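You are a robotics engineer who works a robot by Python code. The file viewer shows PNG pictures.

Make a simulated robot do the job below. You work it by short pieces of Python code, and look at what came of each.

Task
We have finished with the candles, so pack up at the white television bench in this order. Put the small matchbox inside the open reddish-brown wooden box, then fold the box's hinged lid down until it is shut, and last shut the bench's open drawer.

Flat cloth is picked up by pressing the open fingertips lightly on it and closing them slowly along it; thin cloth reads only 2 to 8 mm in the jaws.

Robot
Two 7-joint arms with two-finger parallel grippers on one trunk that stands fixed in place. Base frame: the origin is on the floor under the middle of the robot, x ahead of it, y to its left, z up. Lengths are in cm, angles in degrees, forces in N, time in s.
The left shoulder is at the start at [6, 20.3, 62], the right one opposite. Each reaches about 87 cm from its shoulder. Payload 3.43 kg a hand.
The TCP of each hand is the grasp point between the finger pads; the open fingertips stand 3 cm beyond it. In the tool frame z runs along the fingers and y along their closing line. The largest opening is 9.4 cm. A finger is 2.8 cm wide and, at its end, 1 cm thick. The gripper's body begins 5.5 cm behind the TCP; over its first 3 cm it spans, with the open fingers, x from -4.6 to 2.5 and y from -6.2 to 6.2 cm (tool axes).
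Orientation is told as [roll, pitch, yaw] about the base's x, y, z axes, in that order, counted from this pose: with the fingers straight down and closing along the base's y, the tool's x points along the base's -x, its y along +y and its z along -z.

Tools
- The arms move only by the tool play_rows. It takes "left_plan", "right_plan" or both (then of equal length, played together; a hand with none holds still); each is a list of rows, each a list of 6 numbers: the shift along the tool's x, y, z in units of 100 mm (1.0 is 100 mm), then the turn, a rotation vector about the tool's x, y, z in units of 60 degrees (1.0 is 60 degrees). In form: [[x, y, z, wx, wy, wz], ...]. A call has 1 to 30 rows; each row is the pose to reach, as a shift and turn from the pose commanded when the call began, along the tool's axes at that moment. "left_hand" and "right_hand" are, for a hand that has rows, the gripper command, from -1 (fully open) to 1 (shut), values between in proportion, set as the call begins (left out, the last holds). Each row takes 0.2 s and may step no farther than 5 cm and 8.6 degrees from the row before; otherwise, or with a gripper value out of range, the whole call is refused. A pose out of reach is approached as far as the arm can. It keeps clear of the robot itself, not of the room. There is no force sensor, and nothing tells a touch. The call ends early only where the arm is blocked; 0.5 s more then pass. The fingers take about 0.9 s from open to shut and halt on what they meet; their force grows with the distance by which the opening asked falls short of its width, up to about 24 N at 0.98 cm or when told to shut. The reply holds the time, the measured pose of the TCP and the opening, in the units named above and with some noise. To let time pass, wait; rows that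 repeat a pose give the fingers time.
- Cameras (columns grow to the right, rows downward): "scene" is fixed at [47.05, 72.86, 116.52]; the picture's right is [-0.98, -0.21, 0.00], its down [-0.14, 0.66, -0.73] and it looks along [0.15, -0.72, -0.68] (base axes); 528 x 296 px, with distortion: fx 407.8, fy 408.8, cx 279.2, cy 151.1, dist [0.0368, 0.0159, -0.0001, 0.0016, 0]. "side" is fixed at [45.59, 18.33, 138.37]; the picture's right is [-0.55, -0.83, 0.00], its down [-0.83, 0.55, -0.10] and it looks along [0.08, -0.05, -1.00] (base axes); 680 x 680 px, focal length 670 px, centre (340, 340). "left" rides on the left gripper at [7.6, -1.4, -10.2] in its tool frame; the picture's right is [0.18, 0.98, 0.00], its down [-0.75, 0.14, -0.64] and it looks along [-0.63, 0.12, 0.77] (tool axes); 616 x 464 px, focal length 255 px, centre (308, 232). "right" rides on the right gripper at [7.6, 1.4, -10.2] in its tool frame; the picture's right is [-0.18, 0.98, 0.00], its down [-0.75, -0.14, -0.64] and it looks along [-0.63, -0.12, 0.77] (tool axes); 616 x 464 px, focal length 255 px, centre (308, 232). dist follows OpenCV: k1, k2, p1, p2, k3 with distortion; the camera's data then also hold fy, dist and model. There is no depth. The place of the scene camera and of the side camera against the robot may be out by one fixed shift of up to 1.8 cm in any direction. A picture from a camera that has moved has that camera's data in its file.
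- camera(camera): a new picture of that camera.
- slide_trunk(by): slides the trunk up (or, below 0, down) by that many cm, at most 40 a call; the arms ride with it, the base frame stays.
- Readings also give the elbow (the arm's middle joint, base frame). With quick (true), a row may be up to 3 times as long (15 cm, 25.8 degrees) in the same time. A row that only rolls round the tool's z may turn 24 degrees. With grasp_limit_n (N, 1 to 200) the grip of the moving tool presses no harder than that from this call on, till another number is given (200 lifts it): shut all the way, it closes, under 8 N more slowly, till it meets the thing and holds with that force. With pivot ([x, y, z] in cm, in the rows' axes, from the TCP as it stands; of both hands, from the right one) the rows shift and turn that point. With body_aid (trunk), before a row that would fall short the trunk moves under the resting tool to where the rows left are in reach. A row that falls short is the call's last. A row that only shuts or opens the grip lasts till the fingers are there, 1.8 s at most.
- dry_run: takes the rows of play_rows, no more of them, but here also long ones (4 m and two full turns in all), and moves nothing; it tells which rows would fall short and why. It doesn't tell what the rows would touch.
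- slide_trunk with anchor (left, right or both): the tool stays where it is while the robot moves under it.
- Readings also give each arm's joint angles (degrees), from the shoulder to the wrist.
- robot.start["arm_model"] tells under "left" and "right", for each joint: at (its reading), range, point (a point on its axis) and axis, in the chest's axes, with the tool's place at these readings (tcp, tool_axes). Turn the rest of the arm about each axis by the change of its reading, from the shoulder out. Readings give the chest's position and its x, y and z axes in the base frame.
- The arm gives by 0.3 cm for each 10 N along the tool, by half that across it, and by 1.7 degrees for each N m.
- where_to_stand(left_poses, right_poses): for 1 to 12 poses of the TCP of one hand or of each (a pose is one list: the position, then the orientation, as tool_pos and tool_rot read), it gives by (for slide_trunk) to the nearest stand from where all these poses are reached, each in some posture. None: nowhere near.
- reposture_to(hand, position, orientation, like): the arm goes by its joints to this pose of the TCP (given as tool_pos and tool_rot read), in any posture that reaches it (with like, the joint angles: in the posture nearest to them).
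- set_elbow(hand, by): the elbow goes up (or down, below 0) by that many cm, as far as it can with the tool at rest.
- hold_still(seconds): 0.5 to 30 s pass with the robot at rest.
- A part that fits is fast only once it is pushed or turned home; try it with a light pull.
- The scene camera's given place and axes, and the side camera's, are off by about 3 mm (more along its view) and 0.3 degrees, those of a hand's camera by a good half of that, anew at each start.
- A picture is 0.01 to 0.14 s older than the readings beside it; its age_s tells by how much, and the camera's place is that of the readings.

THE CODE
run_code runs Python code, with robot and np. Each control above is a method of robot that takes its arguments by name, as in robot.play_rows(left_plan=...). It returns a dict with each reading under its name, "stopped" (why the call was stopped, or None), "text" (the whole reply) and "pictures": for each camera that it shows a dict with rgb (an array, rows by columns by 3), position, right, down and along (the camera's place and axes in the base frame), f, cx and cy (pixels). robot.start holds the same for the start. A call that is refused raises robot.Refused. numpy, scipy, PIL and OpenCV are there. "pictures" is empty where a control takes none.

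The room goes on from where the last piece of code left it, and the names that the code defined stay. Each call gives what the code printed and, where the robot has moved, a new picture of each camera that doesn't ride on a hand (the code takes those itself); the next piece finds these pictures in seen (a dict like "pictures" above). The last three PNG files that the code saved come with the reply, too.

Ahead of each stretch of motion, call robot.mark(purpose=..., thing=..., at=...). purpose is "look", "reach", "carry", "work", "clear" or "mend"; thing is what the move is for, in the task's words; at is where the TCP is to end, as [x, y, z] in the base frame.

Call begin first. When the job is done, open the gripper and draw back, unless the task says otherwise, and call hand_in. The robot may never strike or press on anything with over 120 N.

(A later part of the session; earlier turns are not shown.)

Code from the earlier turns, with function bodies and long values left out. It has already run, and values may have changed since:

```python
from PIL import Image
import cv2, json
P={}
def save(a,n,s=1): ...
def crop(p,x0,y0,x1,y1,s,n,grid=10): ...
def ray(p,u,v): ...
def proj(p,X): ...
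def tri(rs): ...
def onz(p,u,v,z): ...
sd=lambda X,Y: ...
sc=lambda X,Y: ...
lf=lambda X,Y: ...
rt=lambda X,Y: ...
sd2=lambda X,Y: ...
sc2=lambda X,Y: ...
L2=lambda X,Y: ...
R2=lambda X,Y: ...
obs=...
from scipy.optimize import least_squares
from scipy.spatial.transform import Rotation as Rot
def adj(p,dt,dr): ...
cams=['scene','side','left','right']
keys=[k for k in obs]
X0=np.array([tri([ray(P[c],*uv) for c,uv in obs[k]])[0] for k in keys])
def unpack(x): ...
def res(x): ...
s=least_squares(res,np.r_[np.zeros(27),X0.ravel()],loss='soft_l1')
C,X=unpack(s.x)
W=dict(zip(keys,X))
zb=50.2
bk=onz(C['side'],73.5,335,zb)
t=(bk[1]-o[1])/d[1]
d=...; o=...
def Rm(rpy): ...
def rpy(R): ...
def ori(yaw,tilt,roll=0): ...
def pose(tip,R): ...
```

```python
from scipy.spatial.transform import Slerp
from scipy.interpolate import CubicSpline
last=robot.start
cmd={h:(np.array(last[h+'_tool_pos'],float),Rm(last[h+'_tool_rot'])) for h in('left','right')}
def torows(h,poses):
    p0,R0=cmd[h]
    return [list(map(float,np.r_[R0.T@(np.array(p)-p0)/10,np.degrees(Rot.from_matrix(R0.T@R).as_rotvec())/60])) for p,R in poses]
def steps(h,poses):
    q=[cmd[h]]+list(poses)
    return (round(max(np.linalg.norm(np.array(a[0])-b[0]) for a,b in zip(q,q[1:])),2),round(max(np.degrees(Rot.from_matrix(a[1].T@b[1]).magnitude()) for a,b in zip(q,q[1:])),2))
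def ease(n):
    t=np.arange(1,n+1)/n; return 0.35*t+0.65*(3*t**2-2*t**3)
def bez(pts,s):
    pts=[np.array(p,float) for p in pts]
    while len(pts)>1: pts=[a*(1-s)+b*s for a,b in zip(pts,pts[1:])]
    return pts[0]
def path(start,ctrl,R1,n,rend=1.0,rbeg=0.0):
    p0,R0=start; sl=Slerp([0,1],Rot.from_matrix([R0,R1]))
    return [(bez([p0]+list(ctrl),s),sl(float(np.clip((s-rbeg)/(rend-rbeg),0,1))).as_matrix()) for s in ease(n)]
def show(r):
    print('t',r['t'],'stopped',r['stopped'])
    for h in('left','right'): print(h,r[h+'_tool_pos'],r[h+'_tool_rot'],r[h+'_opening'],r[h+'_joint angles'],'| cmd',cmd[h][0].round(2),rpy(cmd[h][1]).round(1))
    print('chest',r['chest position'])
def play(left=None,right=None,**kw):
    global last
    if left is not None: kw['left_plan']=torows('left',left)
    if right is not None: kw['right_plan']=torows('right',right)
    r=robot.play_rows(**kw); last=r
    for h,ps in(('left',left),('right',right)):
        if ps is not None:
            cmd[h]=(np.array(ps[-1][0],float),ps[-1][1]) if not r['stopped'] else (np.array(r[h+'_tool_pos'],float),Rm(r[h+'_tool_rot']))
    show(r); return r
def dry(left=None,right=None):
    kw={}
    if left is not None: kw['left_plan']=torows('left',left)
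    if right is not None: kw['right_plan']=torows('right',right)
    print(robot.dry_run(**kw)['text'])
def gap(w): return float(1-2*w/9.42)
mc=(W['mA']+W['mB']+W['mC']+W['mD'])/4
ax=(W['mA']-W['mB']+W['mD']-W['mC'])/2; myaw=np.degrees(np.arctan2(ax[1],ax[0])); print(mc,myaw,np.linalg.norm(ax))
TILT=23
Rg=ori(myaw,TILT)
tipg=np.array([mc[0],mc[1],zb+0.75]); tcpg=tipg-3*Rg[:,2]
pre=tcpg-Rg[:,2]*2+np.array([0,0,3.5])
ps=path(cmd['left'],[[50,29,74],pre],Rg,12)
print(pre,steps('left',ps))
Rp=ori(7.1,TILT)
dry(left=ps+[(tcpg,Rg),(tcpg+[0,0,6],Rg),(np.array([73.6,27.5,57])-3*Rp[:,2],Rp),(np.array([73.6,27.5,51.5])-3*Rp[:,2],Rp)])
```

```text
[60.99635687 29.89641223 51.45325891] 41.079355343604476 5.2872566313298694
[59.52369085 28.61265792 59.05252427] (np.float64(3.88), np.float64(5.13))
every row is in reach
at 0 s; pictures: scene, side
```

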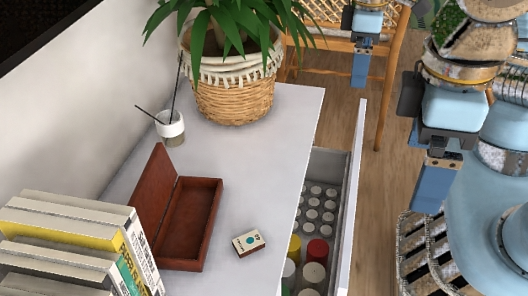

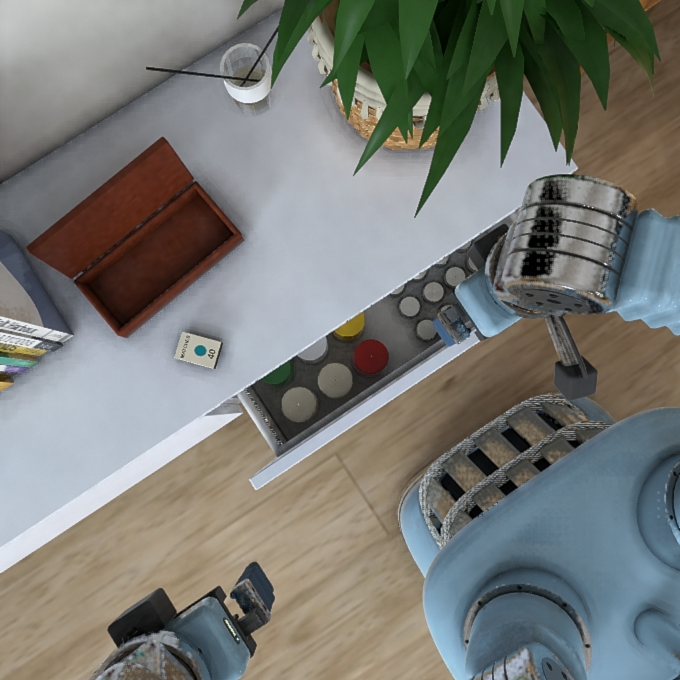

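```python
robot.mark(purpose='reach',thing='small matchbox',at=list(map(float,tcpg.round(1))))
r=play(left=ps,left_hand=gap(6.4))
L1=robot.camera(camera='left')['pictures']['left']
print({k:v for k,v in L1.items() if k!='rgb'})
def overlay(p,pts,n,s=2,box=None):
    a=np.asarray(p['rgb']).astype(np.uint8); x0=y0=0
    if box: x0,y0,x1,y1=box; a=a[y0:y1,x0:x1]
    im=np.ascontiguousarray(cv2.resize(a,None,fx=s,fy=s,interpolation=cv2.INTER_CUBIC))
    for X in pts:
        u,v=(proj(p,X)-[x0,y0])*s; cv2.drawMarker(im,(int(u),int(v)),(0,255,0),cv2.MARKER_CROSS,10,1)
    Image.fromarray(im).save(n)
overlay(L1,[W[k] for k in W],'a.png')
```

```text
t 3.5 stopped None
left [59.31, 28.77, 59.36] [0.1, -23.0, 40.9] 6.42 [-2.8, 25.4, 0.8, 95.0, -47.4, 51.9, 69.0] | cmd [59.52 28.61 59.05] [ -0.  -23.   41.1]
right [45.02, 0.6, 75.8] [-0.2, 0.0, 0.0] 9.42 [-40.8, 26.1, -2.8, 77.8, -14.5, 88.9, 40.2] | cmd [45.05  0.6  75.77] [-0.2  0.   0. ]
chest [0.19, 0.09, 61.89]
{'position': array([51.97, 20.35, 65.74]), 'right': array([-0.7717,  0.632 , -0.0711]), 'down': array([0.243 , 0.3964, 0.8854]), 'along': array([ 0.5877,  0.666 , -0.4595]), 'f': 255.0, 'cx': 308.0, 'cy': 232.0, 'age_s': 0.048}
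at 4 s; pictures: scene, side, a.png
```

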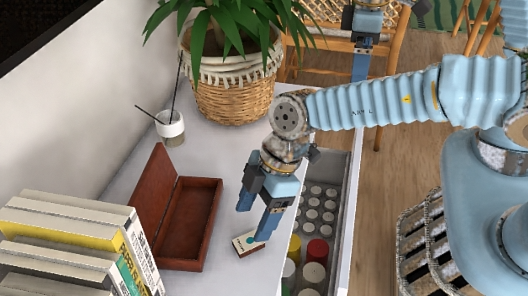

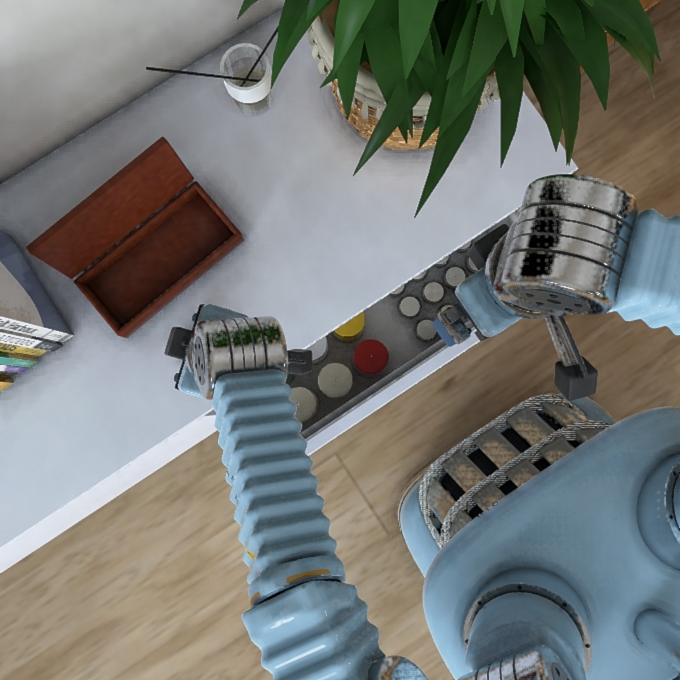

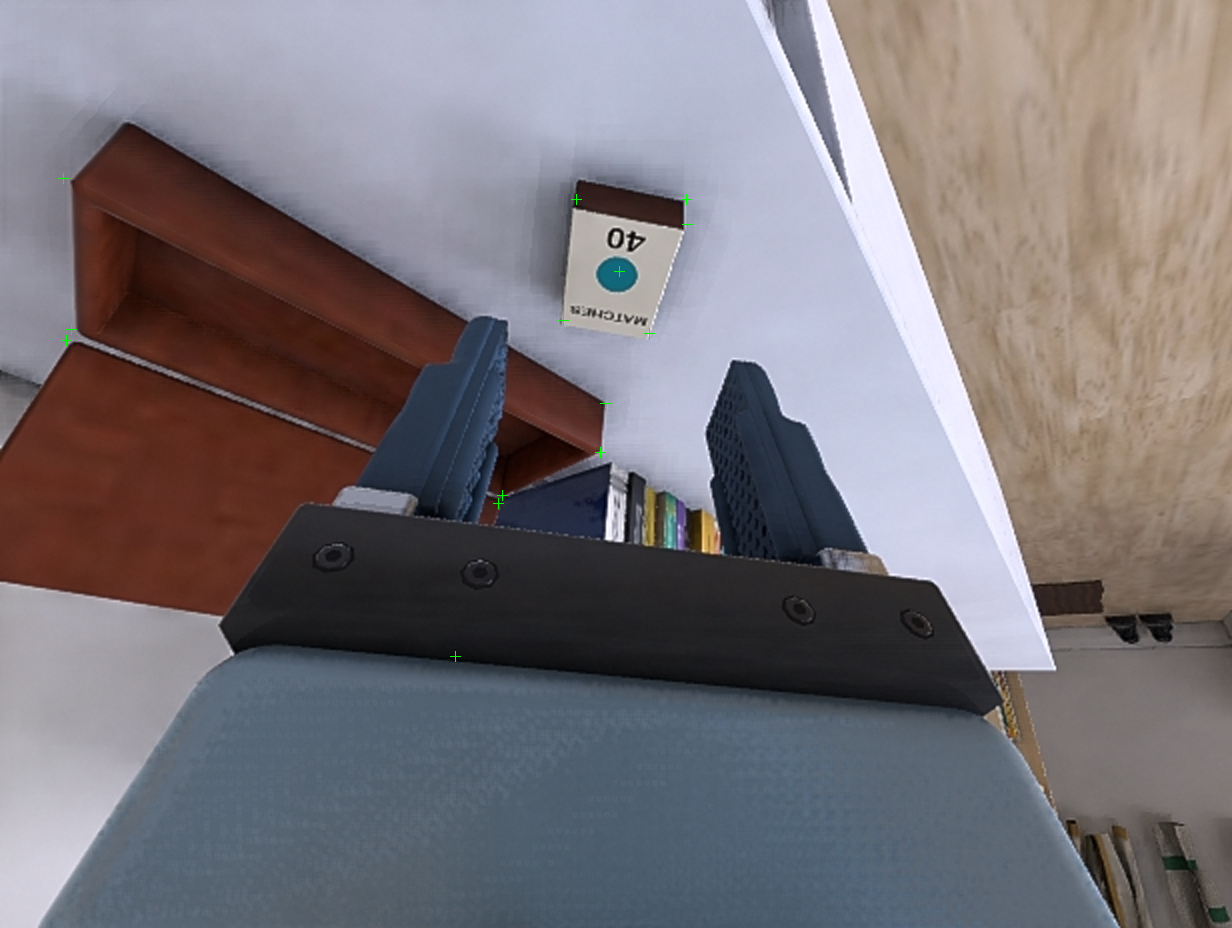

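```python
def toolpts(r,h,pts):
    p=np.array(r[h+'_tool_pos']);R=Rm(r[h+'_tool_rot']); return [p+R@np.array(q) for q in pts]
w=r['left_opening']/2
fp=toolpts(r,'left',[[sx*1.4,sy*(w+e),3] for sx in(1,-1) for sy in(1,-1) for e in(0,1)])
overlay(L1,[W[k] for k in W]+fp,'a.png',6,(210,70,420,260))
crop(L1,0,40,200,320,4,'b.png')
crop(seen['scene'],220,150,320,270,9,'c.png')
```

```text
at 4 s; pictures: a.png, b.png, c.png
```

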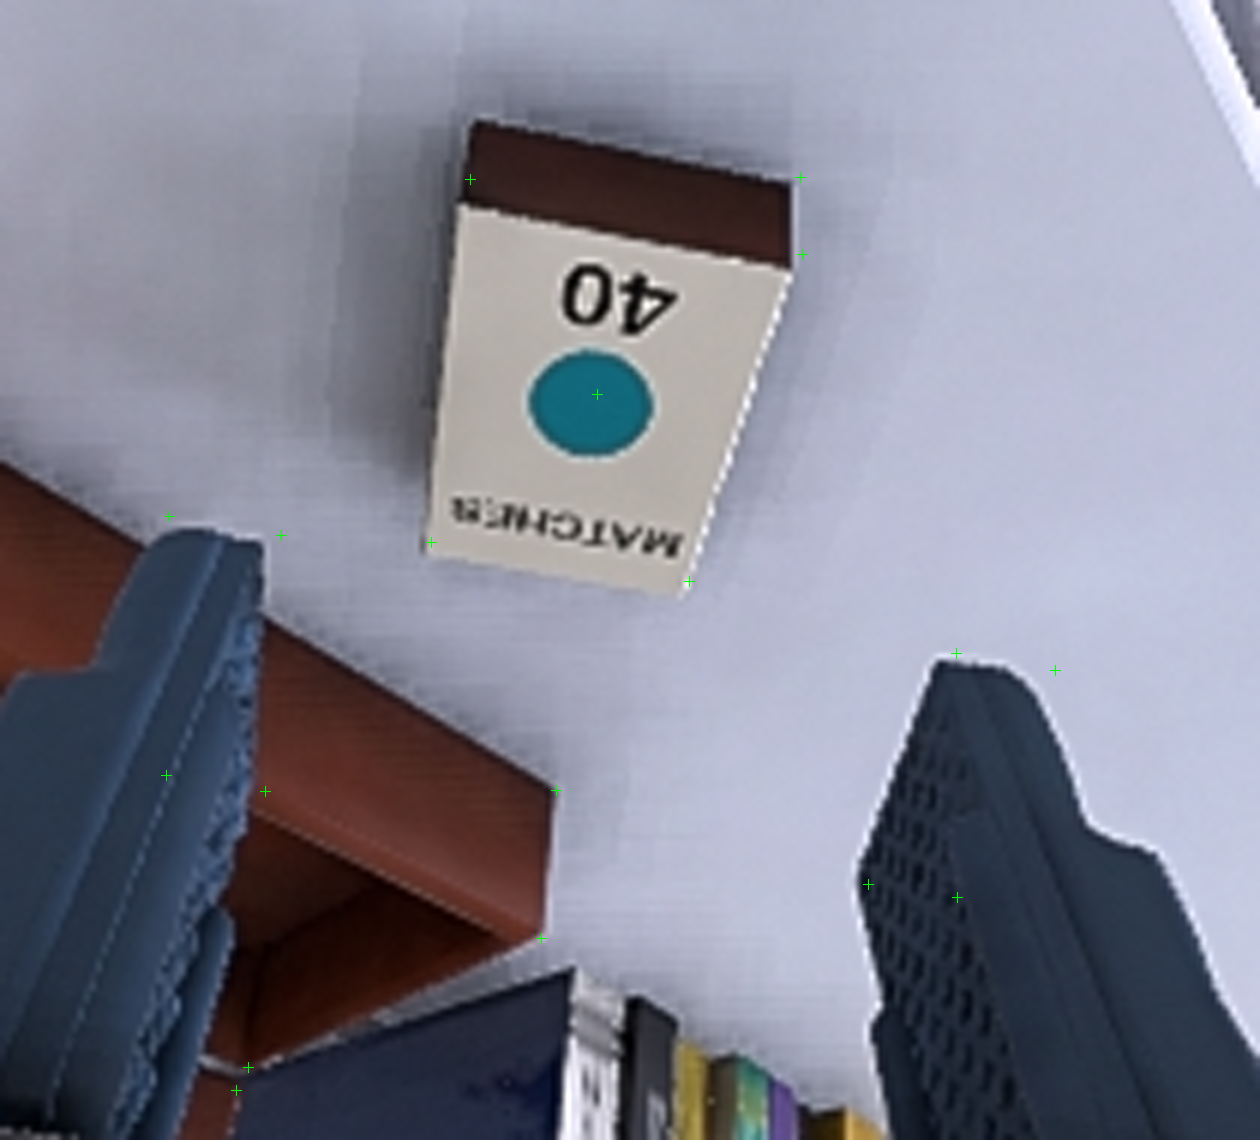

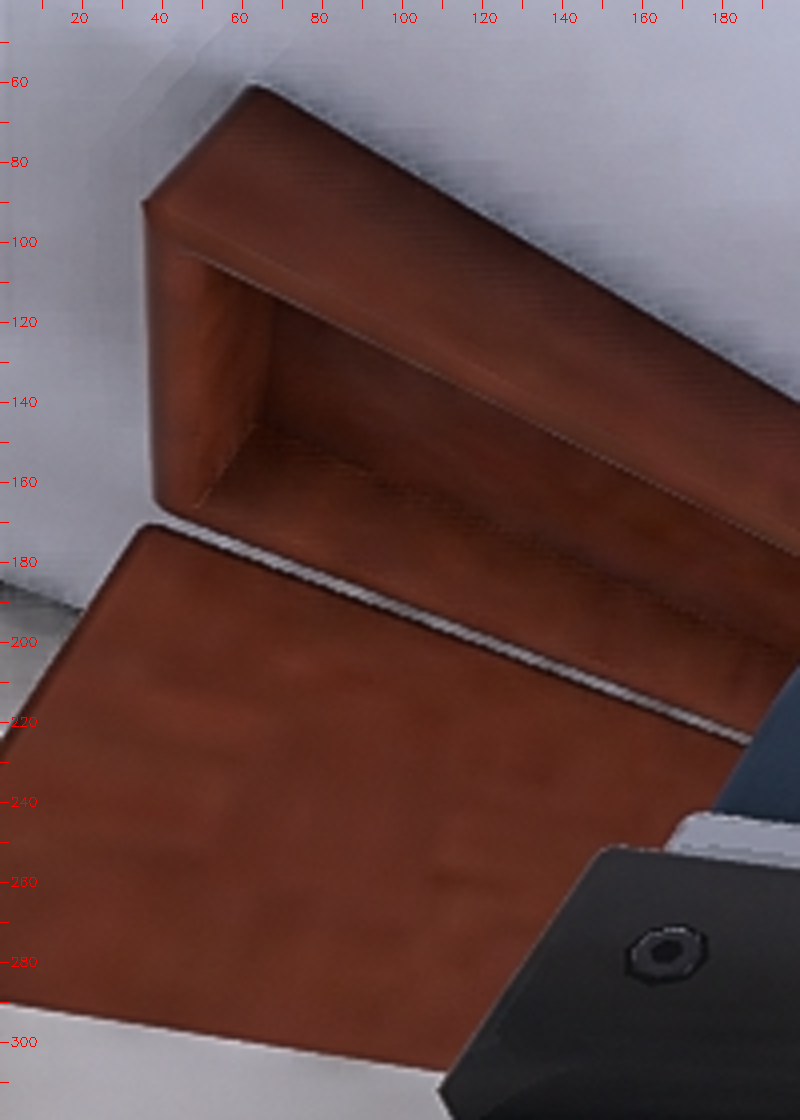

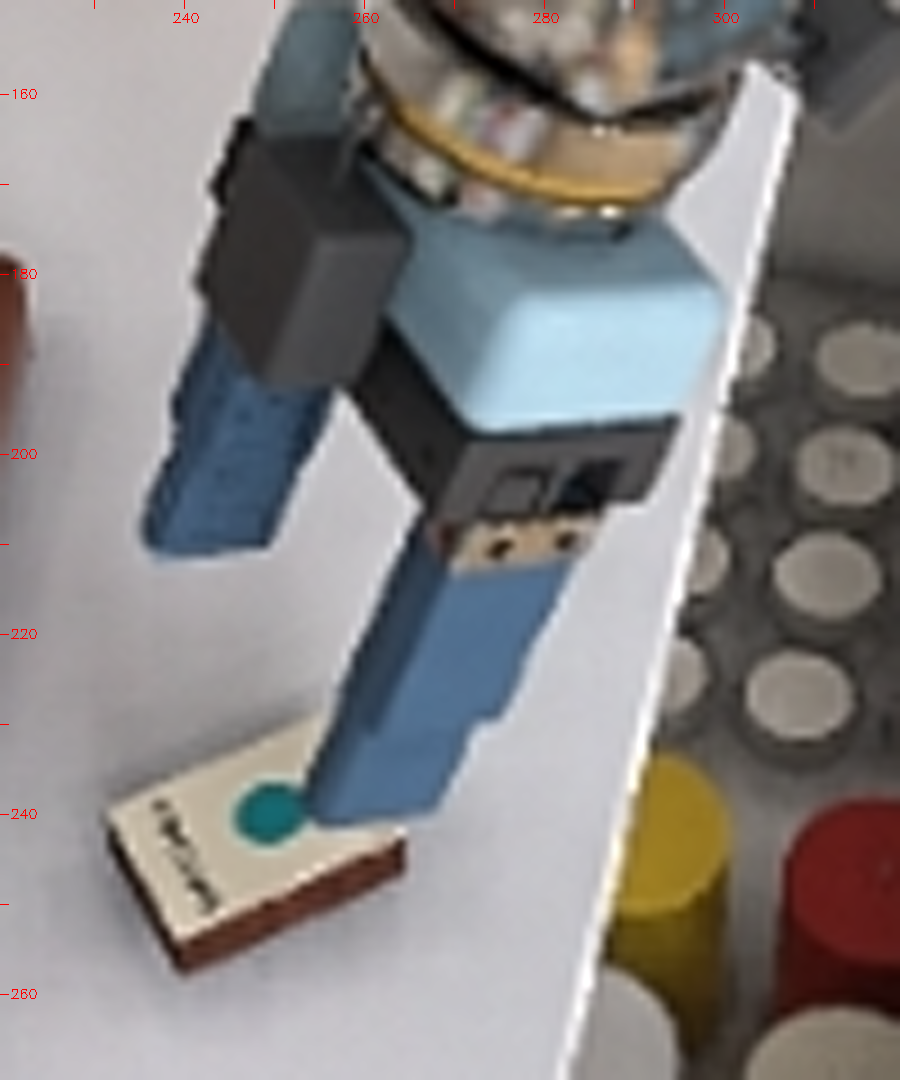

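```python
L1c=adj(L1,np.zeros(3),np.zeros(3))
print('floor corner',tri([ray(L1,65,146.3),ray(C['side'],198,195),ray(C['scene'],100+582/7,120+458/7)]))
print('box FR bottom',tri([ray(L1,255/4,40+84/4),ray(C['side'],1222/5,110+652/5)]))
print('box FR top',tri([ray(L1,142/4,40+204/4),ray(C['side'],1205/5,110+620/5),ray(C['scene'],100+855/7,120+410/7)]))
print('mCb',tri([ray(L1,210+792/6,70+183/6),ray(C['side'],*sd(1079,1294)[1]),ray(C['scene'],*sc(1155,887)[1])]))
print('mC',tri([ray(L1,210+792/6,70+268/6),ray(C['side'],*sd(1070,1292)[1]),ray(C['scene'],*sc(1155,860)[1])]))
cmd['left']=(np.array(last['left_tool_pos'],float),cmd['left'][1])
a=np.array([np.cos(np.radians(myaw)),np.sin(np.radians(myaw)),0])
tipg=np.array([mc[0],mc[1],51.05])+0.4*a; tcpg=tipg-3*Rg[:,2]
ps=path(cmd['left'],[tcpg+[0,0,2.5],tcpg],Rg,5)
robot.mark(purpose='reach',thing='small matchbox',at=list(map(float,tcpg.round(1))))
r=play(left=ps)
L2p=robot.camera(camera='left')['pictures']['left']
overlay(L2p,[W[k] for k in W],'a.png',5,(190,90,430,280))
crop(robot.camera(camera='scene')['pictures']['scene'],210,180,310,290,9,'c.png')
```

```text
floor corner (array([78.62530018, 18.79879284, 51.03013972]), [0.1, 0.02, 0.11])
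box FR bottom (array([70.22052532, 17.05219574, 50.27539101]), [0.08, 0.08])
box FR top (array([70.25999353, 16.995974  , 53.26658169]), [0.09, 0.06, 0.04])
mCb (array([57.92728897, 29.48371107, 50.16508828]), [0.09, 0.1, 0.05])
mC (array([57.905784  , 29.50653947, 51.49928926]), [0.12, 0.12, 0.07])
t 5.0 stopped None
left [60.51, 29.14, 53.73] [0.2, -23.0, 40.8] 6.42 [-1.7, 31.0, -1.7, 95.9, -50.4, 45.2, 72.4] | cmd [60.41 29.39 53.81] [  0.  -23.   41.1]
right [45.03, 0.59, 75.8] [-0.2, 0.0, 0.0] 9.42 [-40.8, 26.0, -2.8, 77.8, -14.5, 88.9, 40.2] | cmd [45.05  0.6  75.77] [-0.2  0.   0. ]
chest [0.2, 0.09, 61.89]
at 5 s; pictures: scene, side, a.png, c.png
```

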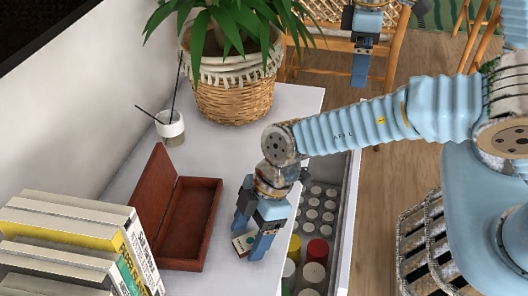

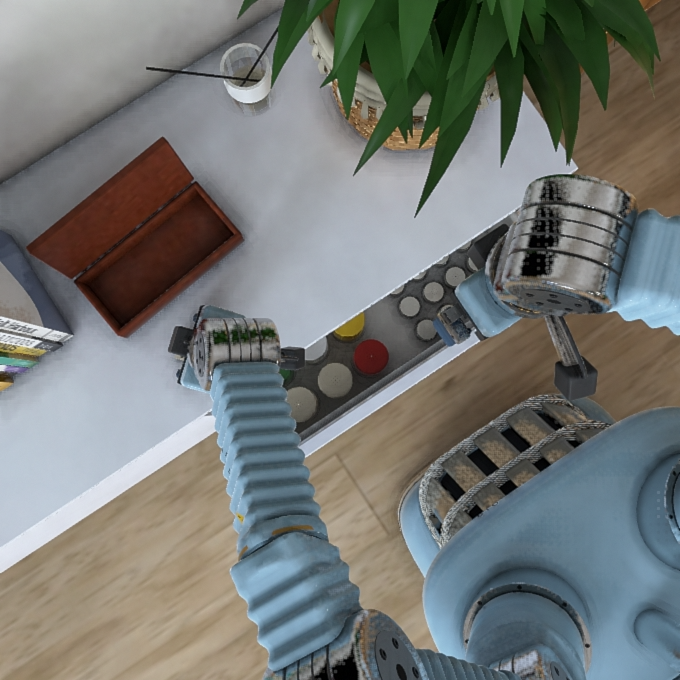

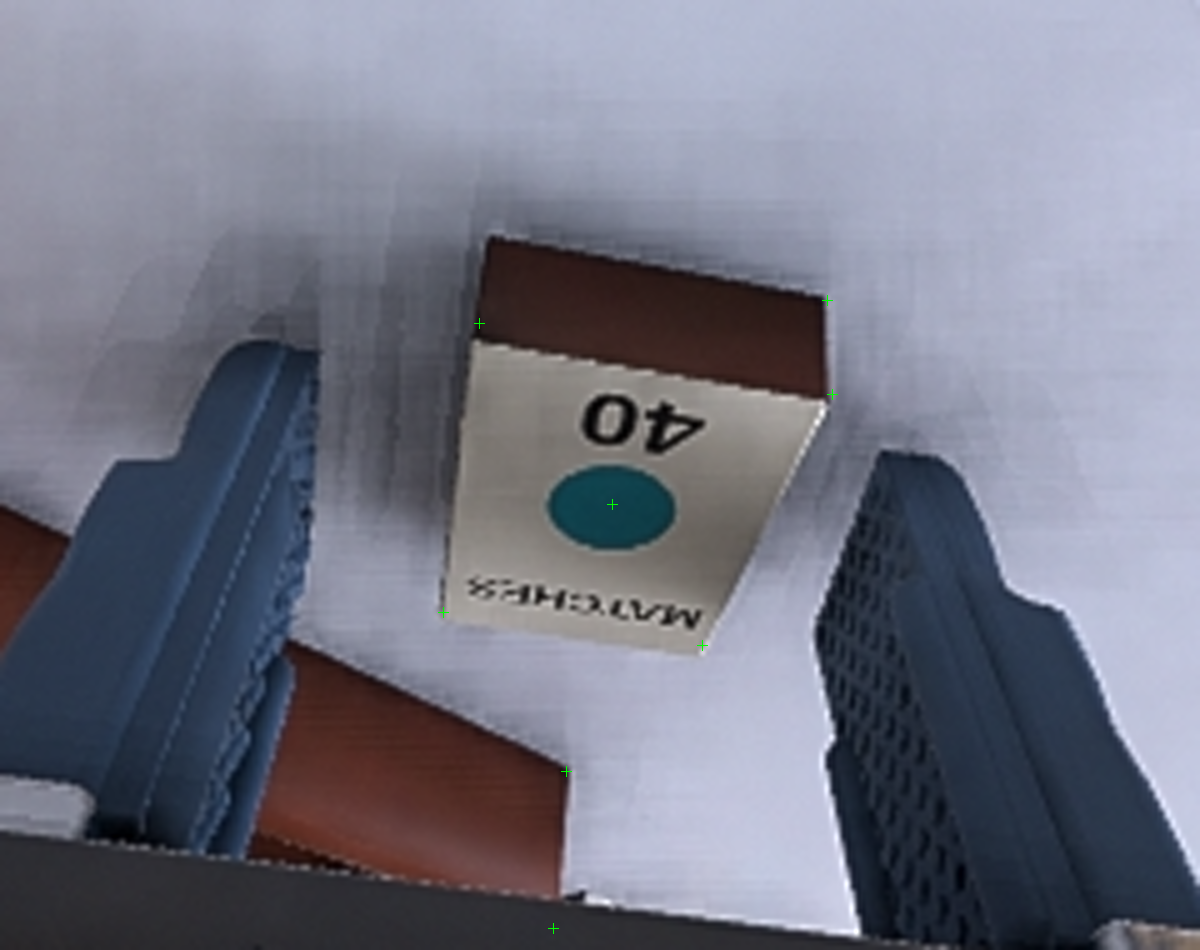

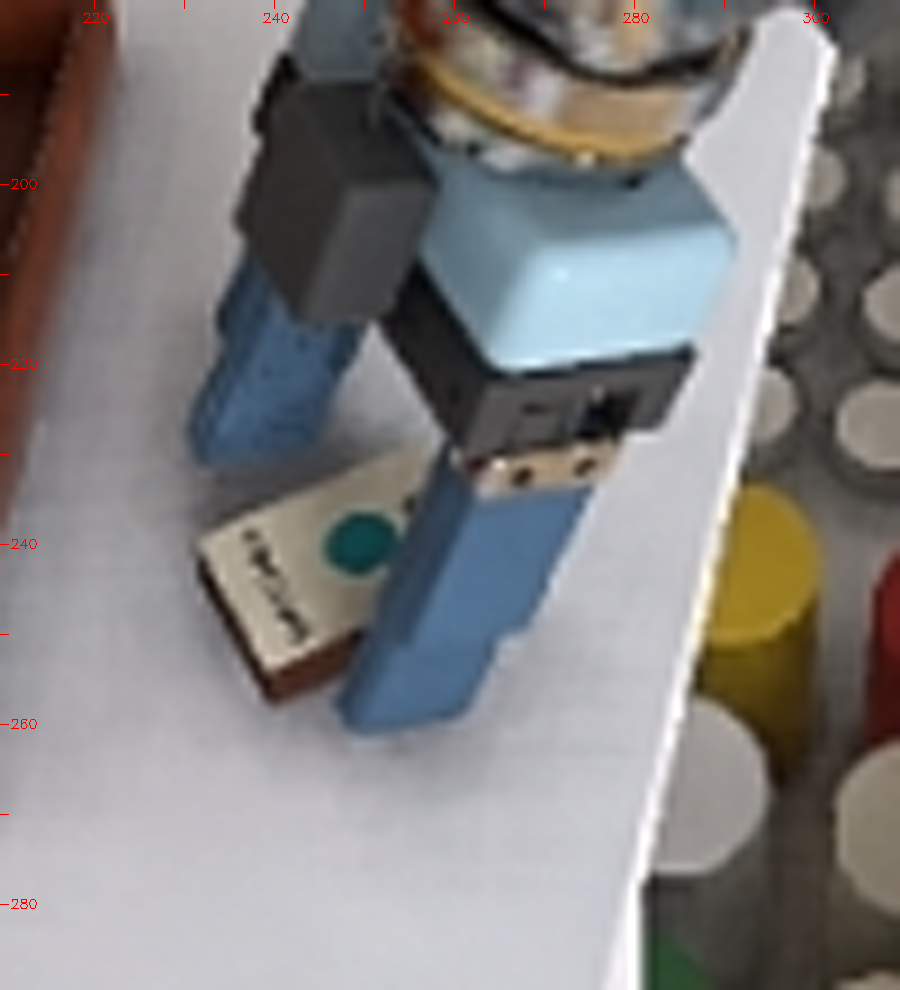

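```python
p=cmd['left'][0]+0.35*Rg[:,1]
robot.mark(purpose='reach',thing='small matchbox',at=list(map(float,p.round(1))))
r=play(left=[(p,Rg)]*4,left_hand=1.0,grasp_limit_n=10)
L3=robot.camera(camera='left')['pictures']['left']
overlay(L3,[W[k] for k in W],'a.png',5,(190,90,430,280))
```

```text
t 6.4 stopped None
left [60.26, 29.45, 53.81] [-0.1, -22.9, 40.9] 3.78 [-1.4, 30.4, -1.8, 96.5, -50.4, 44.7, 72.2] | cmd [60.18 29.65 53.81] [  0.  -23.   41.1]
right [45.03, 0.6, 75.8] [-0.2, 0.0, 0.0] 9.42 [-40.8, 26.1, -2.8, 77.8, -14.5, 88.9, 40.2] | cmd [45.05  0.6  75.77] [-0.2  0.   0. ]
chest [0.2, 0.09, 61.89]
at 7 s; pictures: scene, side, a.png
```

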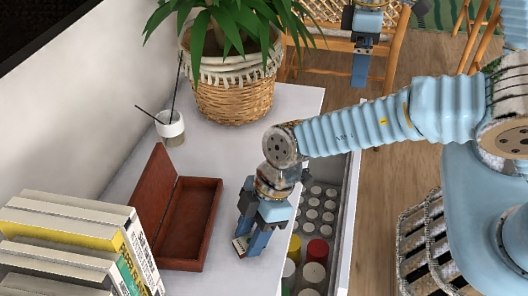

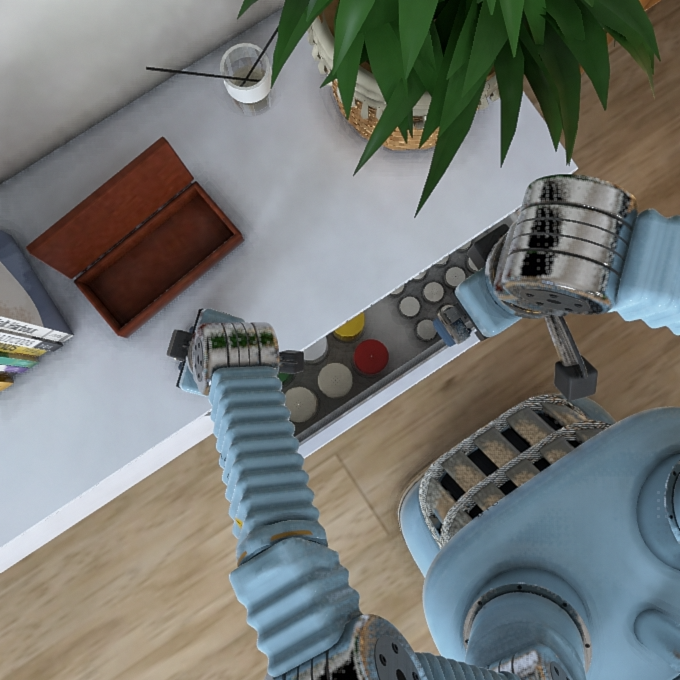

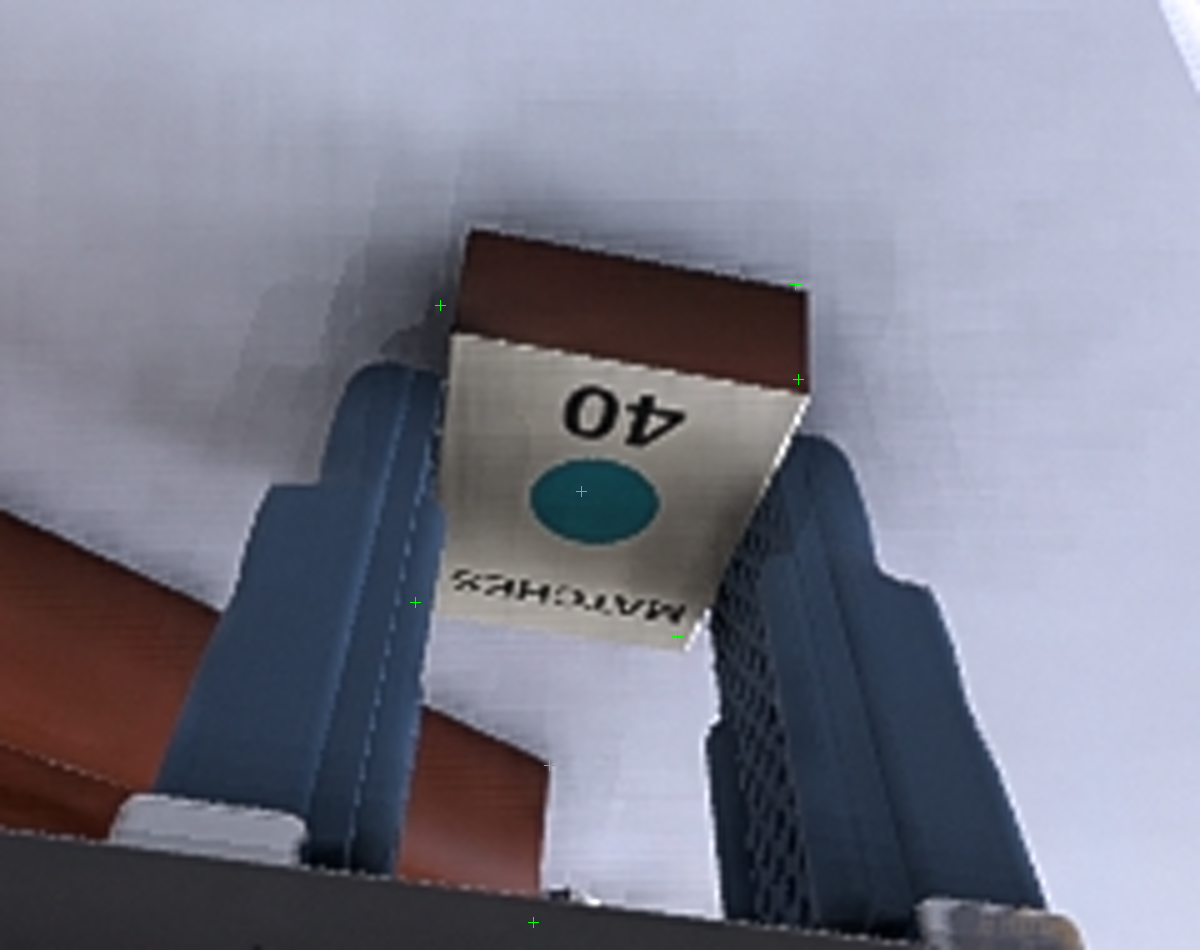

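```python
cmd['left']=(np.array(last['left_tool_pos'],float),cmd['left'][1])
BY=7.05; u=np.array([np.cos(np.radians(BY)),np.sin(np.radians(BY)),0]); v=np.array([-u[1],u[0],0]); ez=np.array([0,0,1.])
bc=np.array([73.64,27.54,0])
Rp=ori(BY,TILT)
tcpp=bc-0.85*u+ez*54.7
p0=cmd['left'][0]
above=tcpp+ez*3.6
ps=path(cmd['left'],[p0+ez*8,above+ez*4-2*u,above],Rp,11,rend=0.9,rbeg=0.1)
print(steps('left',ps)); 
for p,R in ps: print(p.round(1))
dry(left=ps+[(tcpp,Rp)])
robot.mark(purpose='carry',thing='small matchbox into the wooden box',at=list(map(float,tcpp.round(1))))
r=play(left=ps)
L4=robot.camera(camera='left')['pictures']['left']
overlay(L4,[W[k] for k in W],'a.png',2)
crop(robot.camera(camera='scene')['pictures']['scene'],120,120,290,290,6,'c.png')
```

```text
(np.float64(2.16), np.float64(5.11))
[60.3 29.4 54.9]
[60.7 29.4 56.4]
[61.5 29.2 57.9]
[62.9 28.9 59.3]
[64.8 28.5 60.3]
[66.8 28.2 60.7]
[68.8 27.8 60.7]
[70.5 27.6 60.2]
[71.7 27.4 59.5]
[72.5 27.4 58.8]
[72.8 27.4 58.3]
every row is in reach
t 9.1 stopped None
left [72.92, 27.41, 58.24] [0.1, -23.1, 6.9] 3.53 [6.7, 46.2, 12.8, 59.6, -38.0, 55.5, 19.7] | cmd [72.8  27.44 58.3 ] [  0. -23.   7.]
right [45.03, 0.6, 75.8] [-0.2, 0.0, 0.0] 9.42 [-40.9, 26.0, -2.8, 77.8, -14.5, 88.9, 40.2] | cmd [45.05  0.6  75.77] [-0.2  0.   0. ]
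chest [0.15, 0.02, 61.87]
at 9 s; pictures: scene, side, a.png, c.png
```

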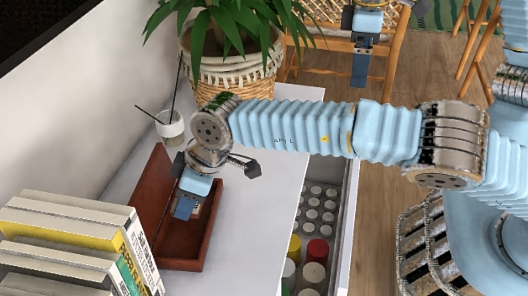

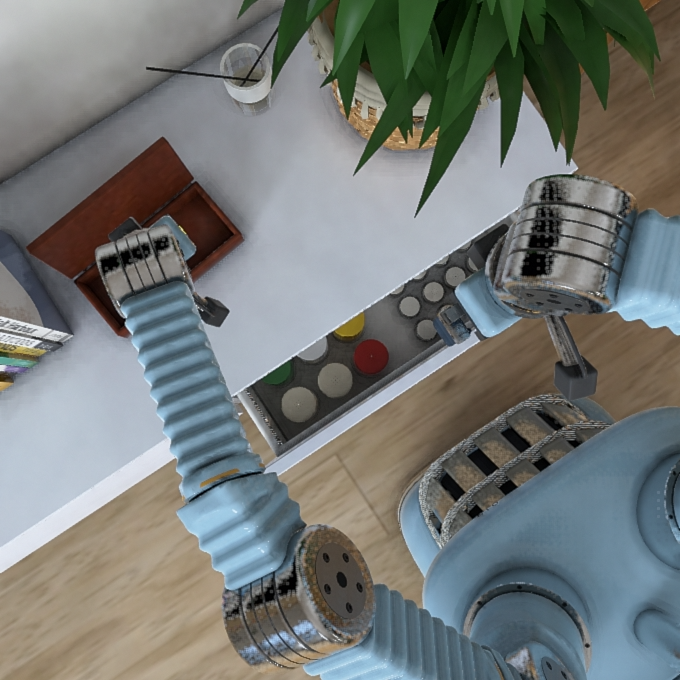

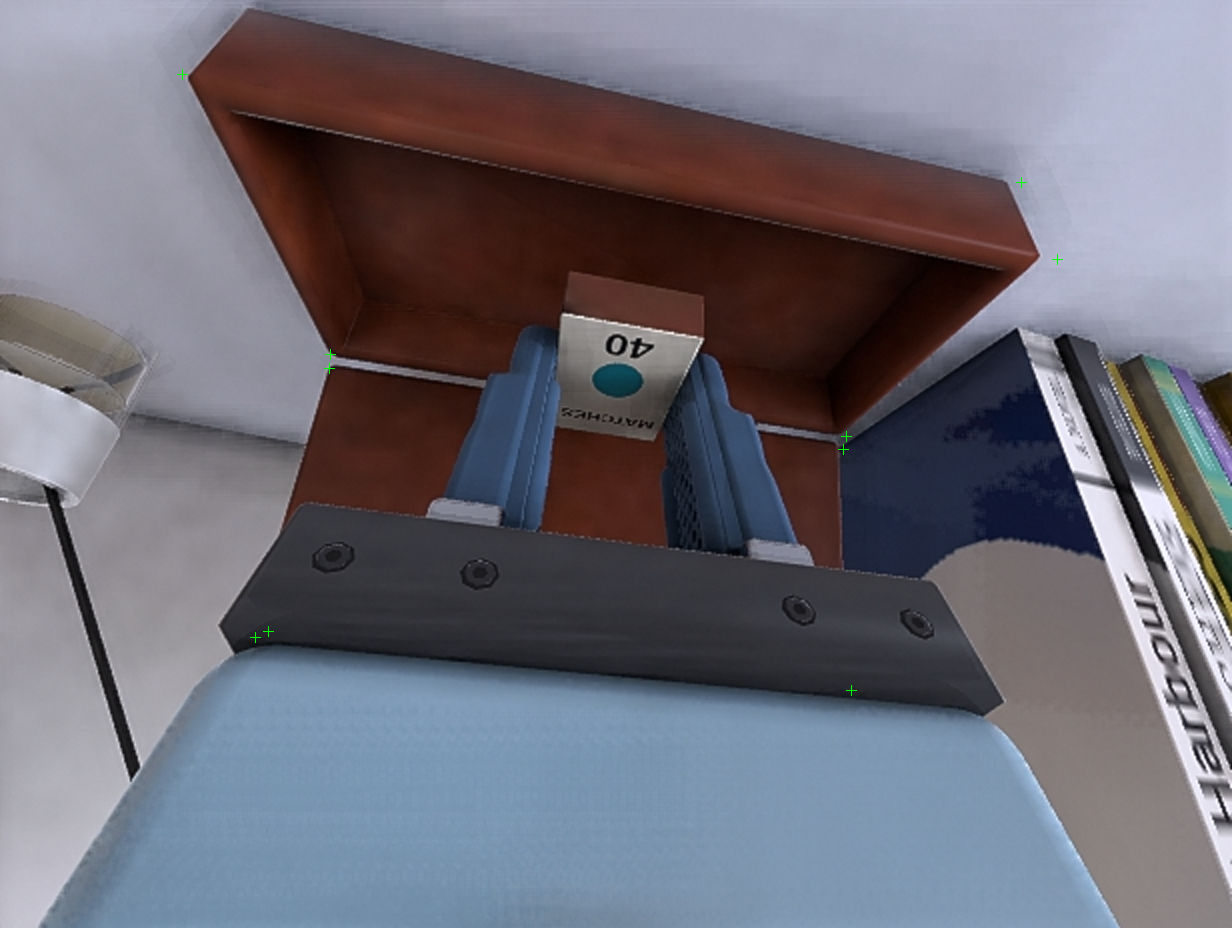

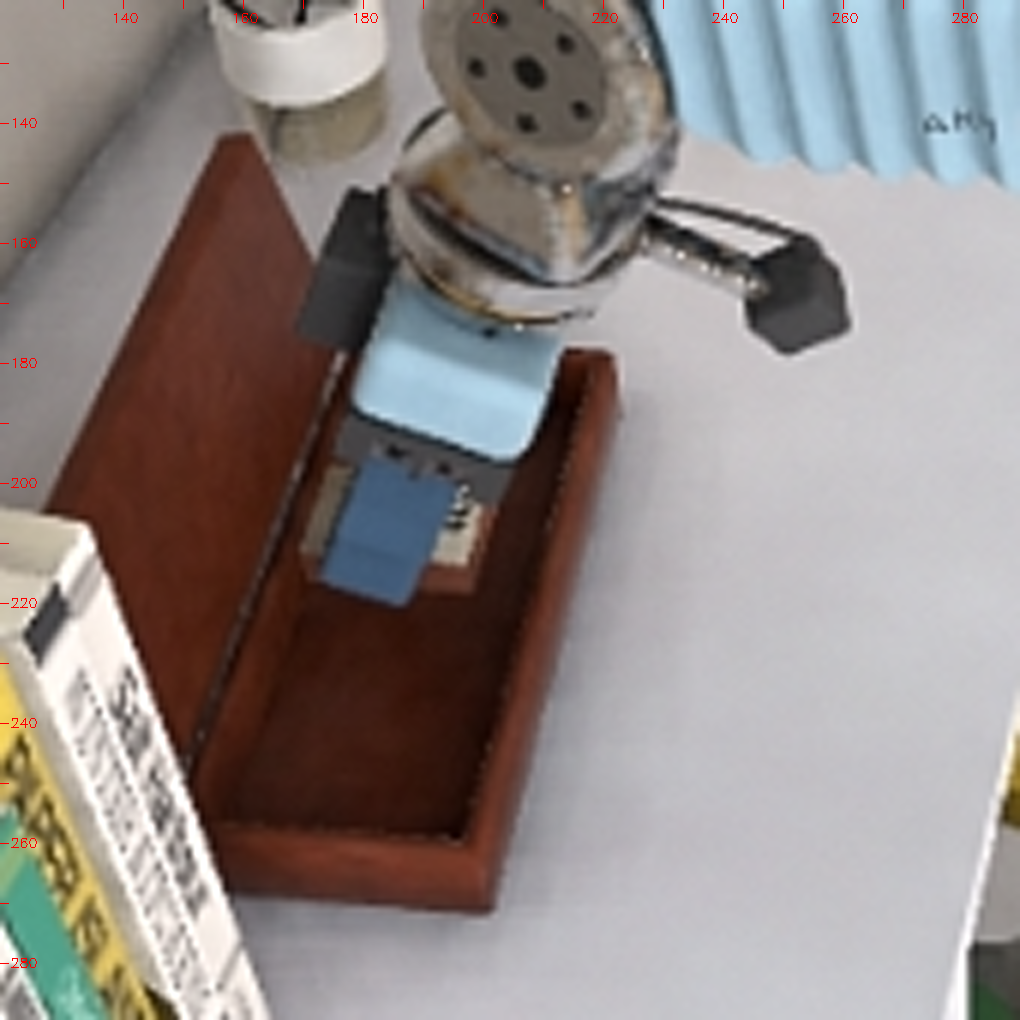

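```python
fc=tri([ray(L1,65,146.3),ray(L4,363/2,300/2),ray(C['side'],198,195),ray(C['scene'],100+582/7,120+458/7)]);print('floor corner',fc)
cmd['left']=(np.array(last['left_tool_pos'],float),cmd['left'][1])
tcpp[2]=fc[0][2]+3.59+0.03
ps=path(cmd['left'],[tcpp],Rp,4)
robot.mark(purpose='carry',thing='small matchbox into the wooden box',at=list(map(float,tcpp.round(1))))
r=play(left=ps)
L5=robot.camera(camera='left')['pictures']['left']
overlay(L5,[W[k] for k in W],'a.png',2)
```

```text
floor corner (array([78.61536588, 18.76591939, 51.02709577]), [0.12, 0.09, 0.03, 0.1])
t 10.3 stopped None
left [72.64, 27.62, 54.65] [0.2, -23.2, 6.9] 3.53 [8.8, 47.5, 13.8, 63.6, -41.1, 50.9, 22.5] | cmd [72.8  27.44 54.65] [  0.  -23.    7.1]
right [45.03, 0.6, 75.8] [-0.2, 0.0, 0.0] 9.42 [-40.9, 26.0, -2.8, 78.0, -14.5, 88.7, 40.2] | cmd [45.05  0.6  75.77] [-0.2  0.   0. ]
chest [0.21, -0.03, 61.98]
at 10 s; pictures: scene, side, a.png
```

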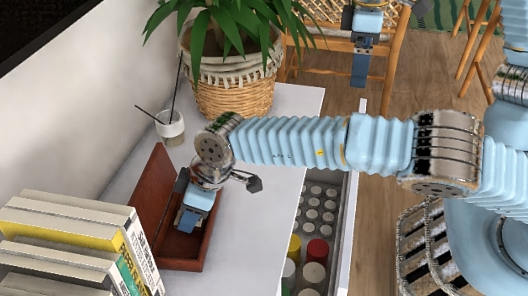

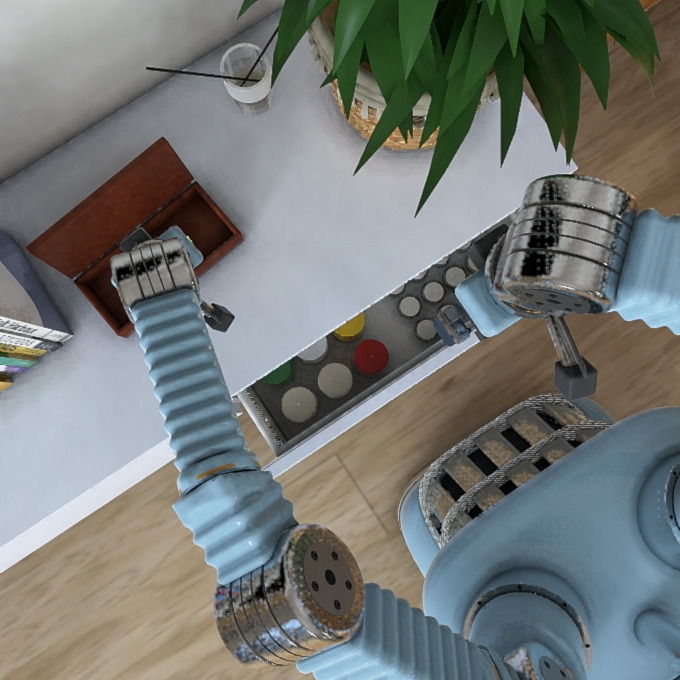

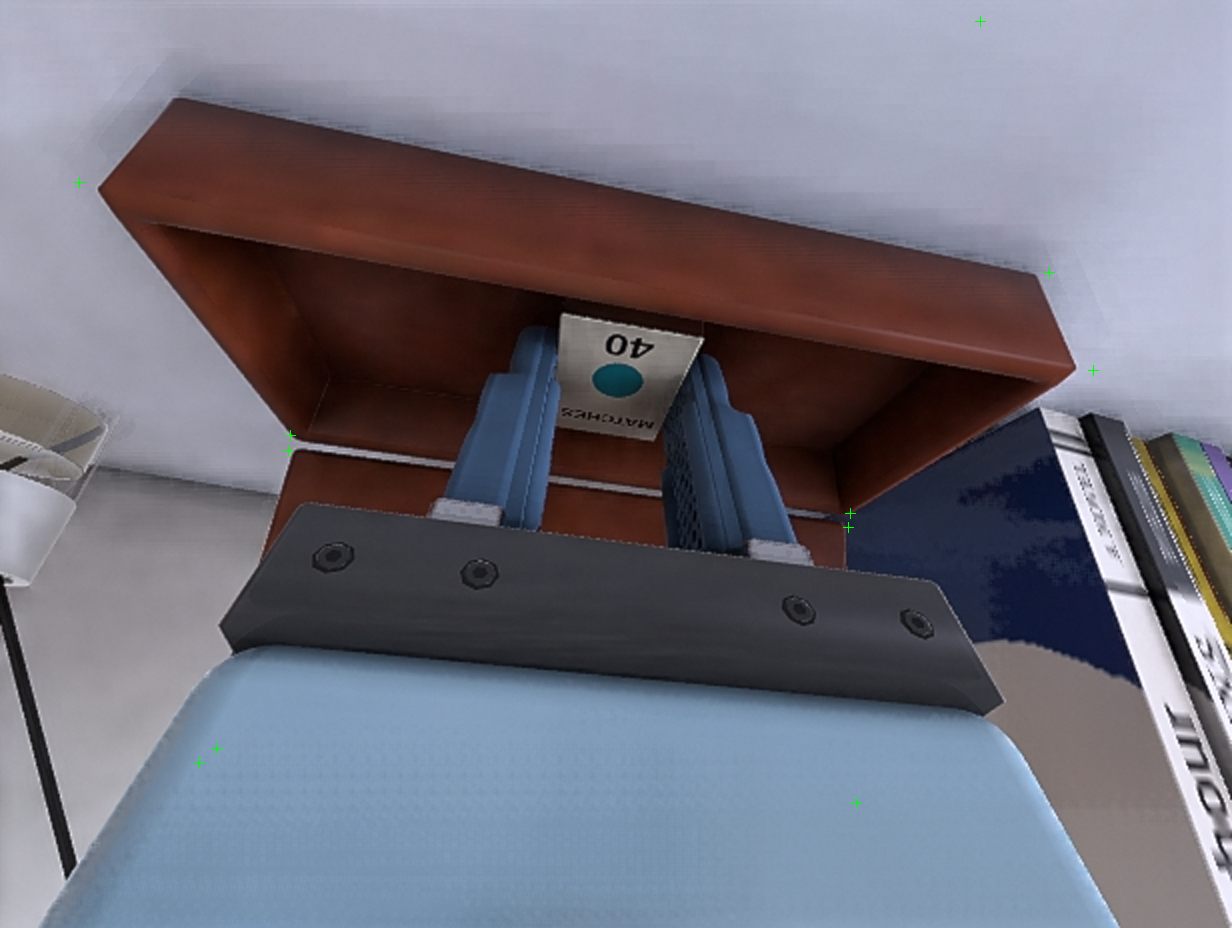

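```python
cmd['left']=(np.array(last['left_tool_pos'],float),cmd['left'][1])
Hh=np.array([4.88,53.35]); RL=9.53; TH=0.95; WO=5.2
def to3(q,off=0.0): return bc+q[0]*u+off*v+q[1]*ez
def lidpts(phi):
    f=np.radians(phi); l=np.array([-np.cos(f),np.sin(f)]); m=np.array([np.sin(f),np.cos(f)])
    Ei=Hh+RL*l-0.1*m; return Ei,Ei+TH*m,l,m
def cage(phi,th,d,gapn=0.0,back=0.0):
    Ei,Eo,l,m=lidpts(phi); t=np.radians(th); f=np.array([np.sin(t),-np.cos(t)]); n=np.array([np.cos(t),np.sin(t)])
    T=Eo+d*f+gapn*n if phi+th>=90 else Eo-d*l+gapn*m
    c=T-WO/2*n-(3+back)*f
    return to3(c),ori(BY,th,-90)
print(lidpts(101.2)[:2])
for th in(36,38,40,42,44):
    hook=cage(101.2,th,1.7,0.4); pre=cage(101.2,th,1.7,0.4,4)
    print(th,hook[0].round(1)); dry(left=[(cmd['left'][0]+ez*6,Rp),pre,hook])
```

```text
(array([ 6.63295785, 62.71792607]), array([ 7.56486525, 62.53340343]))
36 [78.6 28.2 62.3]
every row is in reach
38 [78.6 28.2 62.2]
every row is in reach
40 [78.6 28.2 62.1]
every row is in reach
42 [78.7 28.2 62. ]
every row is in reach
44 [78.7 28.2 61.9]
every row is in reach
at 10 s; pictures: scene, side
```

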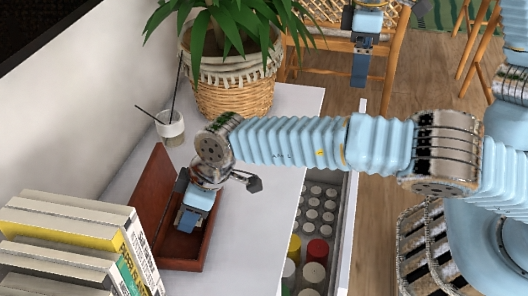

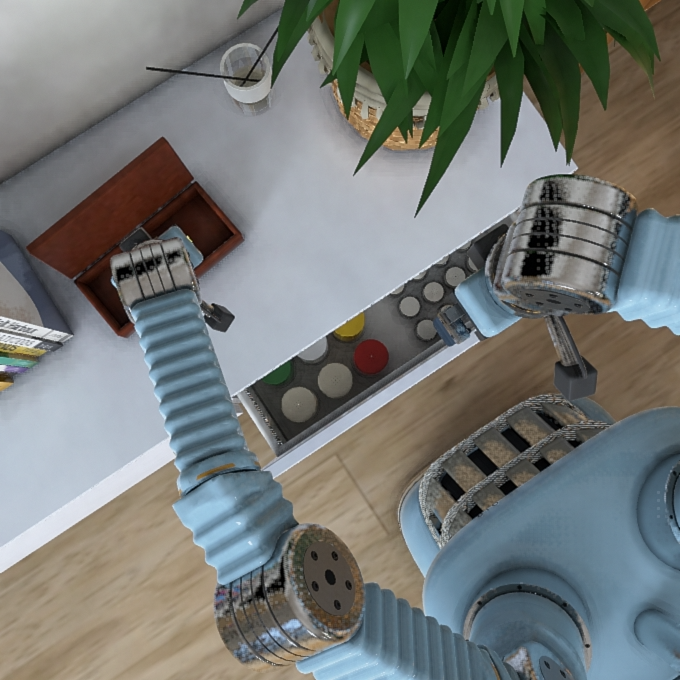

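```python
TH0=40
hook=cage(101.2,TH0,1.7,0.4); pre=cage(101.2,TH0,1.7,0.4,3.5)
p0=cmd['left'][0]
def handpts(w):
    q=[]
    for sy in(1,-1):
        for x in(-1.4,0,1.4):
            for z in np.arange(-5.5,3.01,.5):
                t=1.0 if z>0.5 else 1.8
                for e in(0,t): q.append([x,sy*(w/2+e),z])
    for x in np.linspace(-4.6,2.5,6):
        for y in np.linspace(-6.2,6.2,9):
            for z in(-5.5,-8.5): q.append([x,y,z])
    for dx in(-2,2):
        for dy in(-2,2):
            for dz in(-2,2): q.append([7.6+dx,-1.4+dy,-10.2+dz])
    return np.array(q)
def sdbox(q,lo,hi):
    c=(np.array(lo)+hi)/2;h=(np.array(hi)-lo)/2;d=np.abs(q-c)-h
    return np.linalg.norm(np.maximum(d,0),axis=1)+np.minimum(d.max(1),0)
def clear(p,R,phi,w=WO):
    X=p+handpts(w)@R.T; q=np.c_[(X-bc)@u,(X-bc)@v,X[:,2]]
    Ei,Eo,l,m=lidpts(phi); ql=np.c_[(q[:,[0,2]]-Hh)@l,q[:,1],(q[:,[0,2]]-Hh)@m]
    dl=sdbox(ql,[.2,-10.1,-.1],[RL,10.1,TH-.1]).min()
    dw=min(sdbox(q,[-4.65,-10.1,50],[-3.85,10.1,53.27]).min(),sdbox(q,[3.85,-10.1,50],[4.65,10.1,53.27]).min())
    return [round(float(x),2) for x in(dl,dw,X[:,2].min()-50.25,42.3-X[:,1].max())]
ps=path(cmd['left'],[p0+ez*8-1.5*u,pre[0]-2.5*u+ez*1,pre[0]],pre[1],17,rbeg=0.08)
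print(steps('left',ps))
for p,R in ps: print(p.round(1),rpy(R).round(0),clear(p,R,101.2))
print('hook',clear(*hook,101.2))
dry(left=ps+[hook])
```

```text
(np.float64(1.18), np.float64(7.72))
[72.5 27.6 55.3] [  0. -23.   7.] [3.49, 1.94, 1.73, 8.29]
[72.4 27.6 56.2] [  0. -23.   7.] [3.61, 2.15, 2.61, 8.3]
[72.3 27.6 57.2] [ -2. -23.  11.] [3.74, 2.27, 3.55, 8.06]
[72.2 27.6 58.4] [ -5. -24.  17.] [3.75, 2.46, 4.52, 7.71]
[72.2 27.5 59.6] [ -9. -24.  24.] [3.67, 3.03, 5.51, 7.4]
[72.3 27.5 60.7] [-13. -24.  32.] [3.51, 3.8, 6.46, 7.17]
[72.6 27.5 61.8] [-17. -23.  39.] [3.24, 4.61, 7.33, 7.06]
[72.9 27.6 62.7] [-22. -21.  48.] [2.89, 5.38, 8.1, 7.09]
[73.2 27.6 63.5] [-25. -19.  55.] [2.48, 6.07, 8.74, 7.26]
[73.7 27.6 64.1] [-29. -17.  63.] [2.09, 6.69, 9.24, 7.56]
[74.2 27.7 64.5] [-32. -14.  70.] [1.99, 7.22, 9.6, 7.98]
[74.6 27.7 64.8] [-34. -11.  76.] [2.0, 7.68, 9.85, 8.49]
[75.1 27.7 64.9] [-36.  -8.  82.] [1.86, 7.85, 9.98, 9.05]
[75.5 27.8 65. ] [-38.  -6.  87.] [1.72, 7.65, 10.03, 9.61]
[75.9 27.8 64.9] [-39.  -3.  91.] [1.55, 7.46, 10.02, 10.12]
[76.2 27.9 64.9] [-40.  -1.  95.] [1.47, 7.29, 9.98, 9.95]
[76.4 27.9 64.8] [-40.   0.  97.] [1.45, 7.17, 9.93, 9.7]
hook [0.45, 4.23, 7.25, 9.43]
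every row is in reach
at 10 s; pictures: scene, side
```

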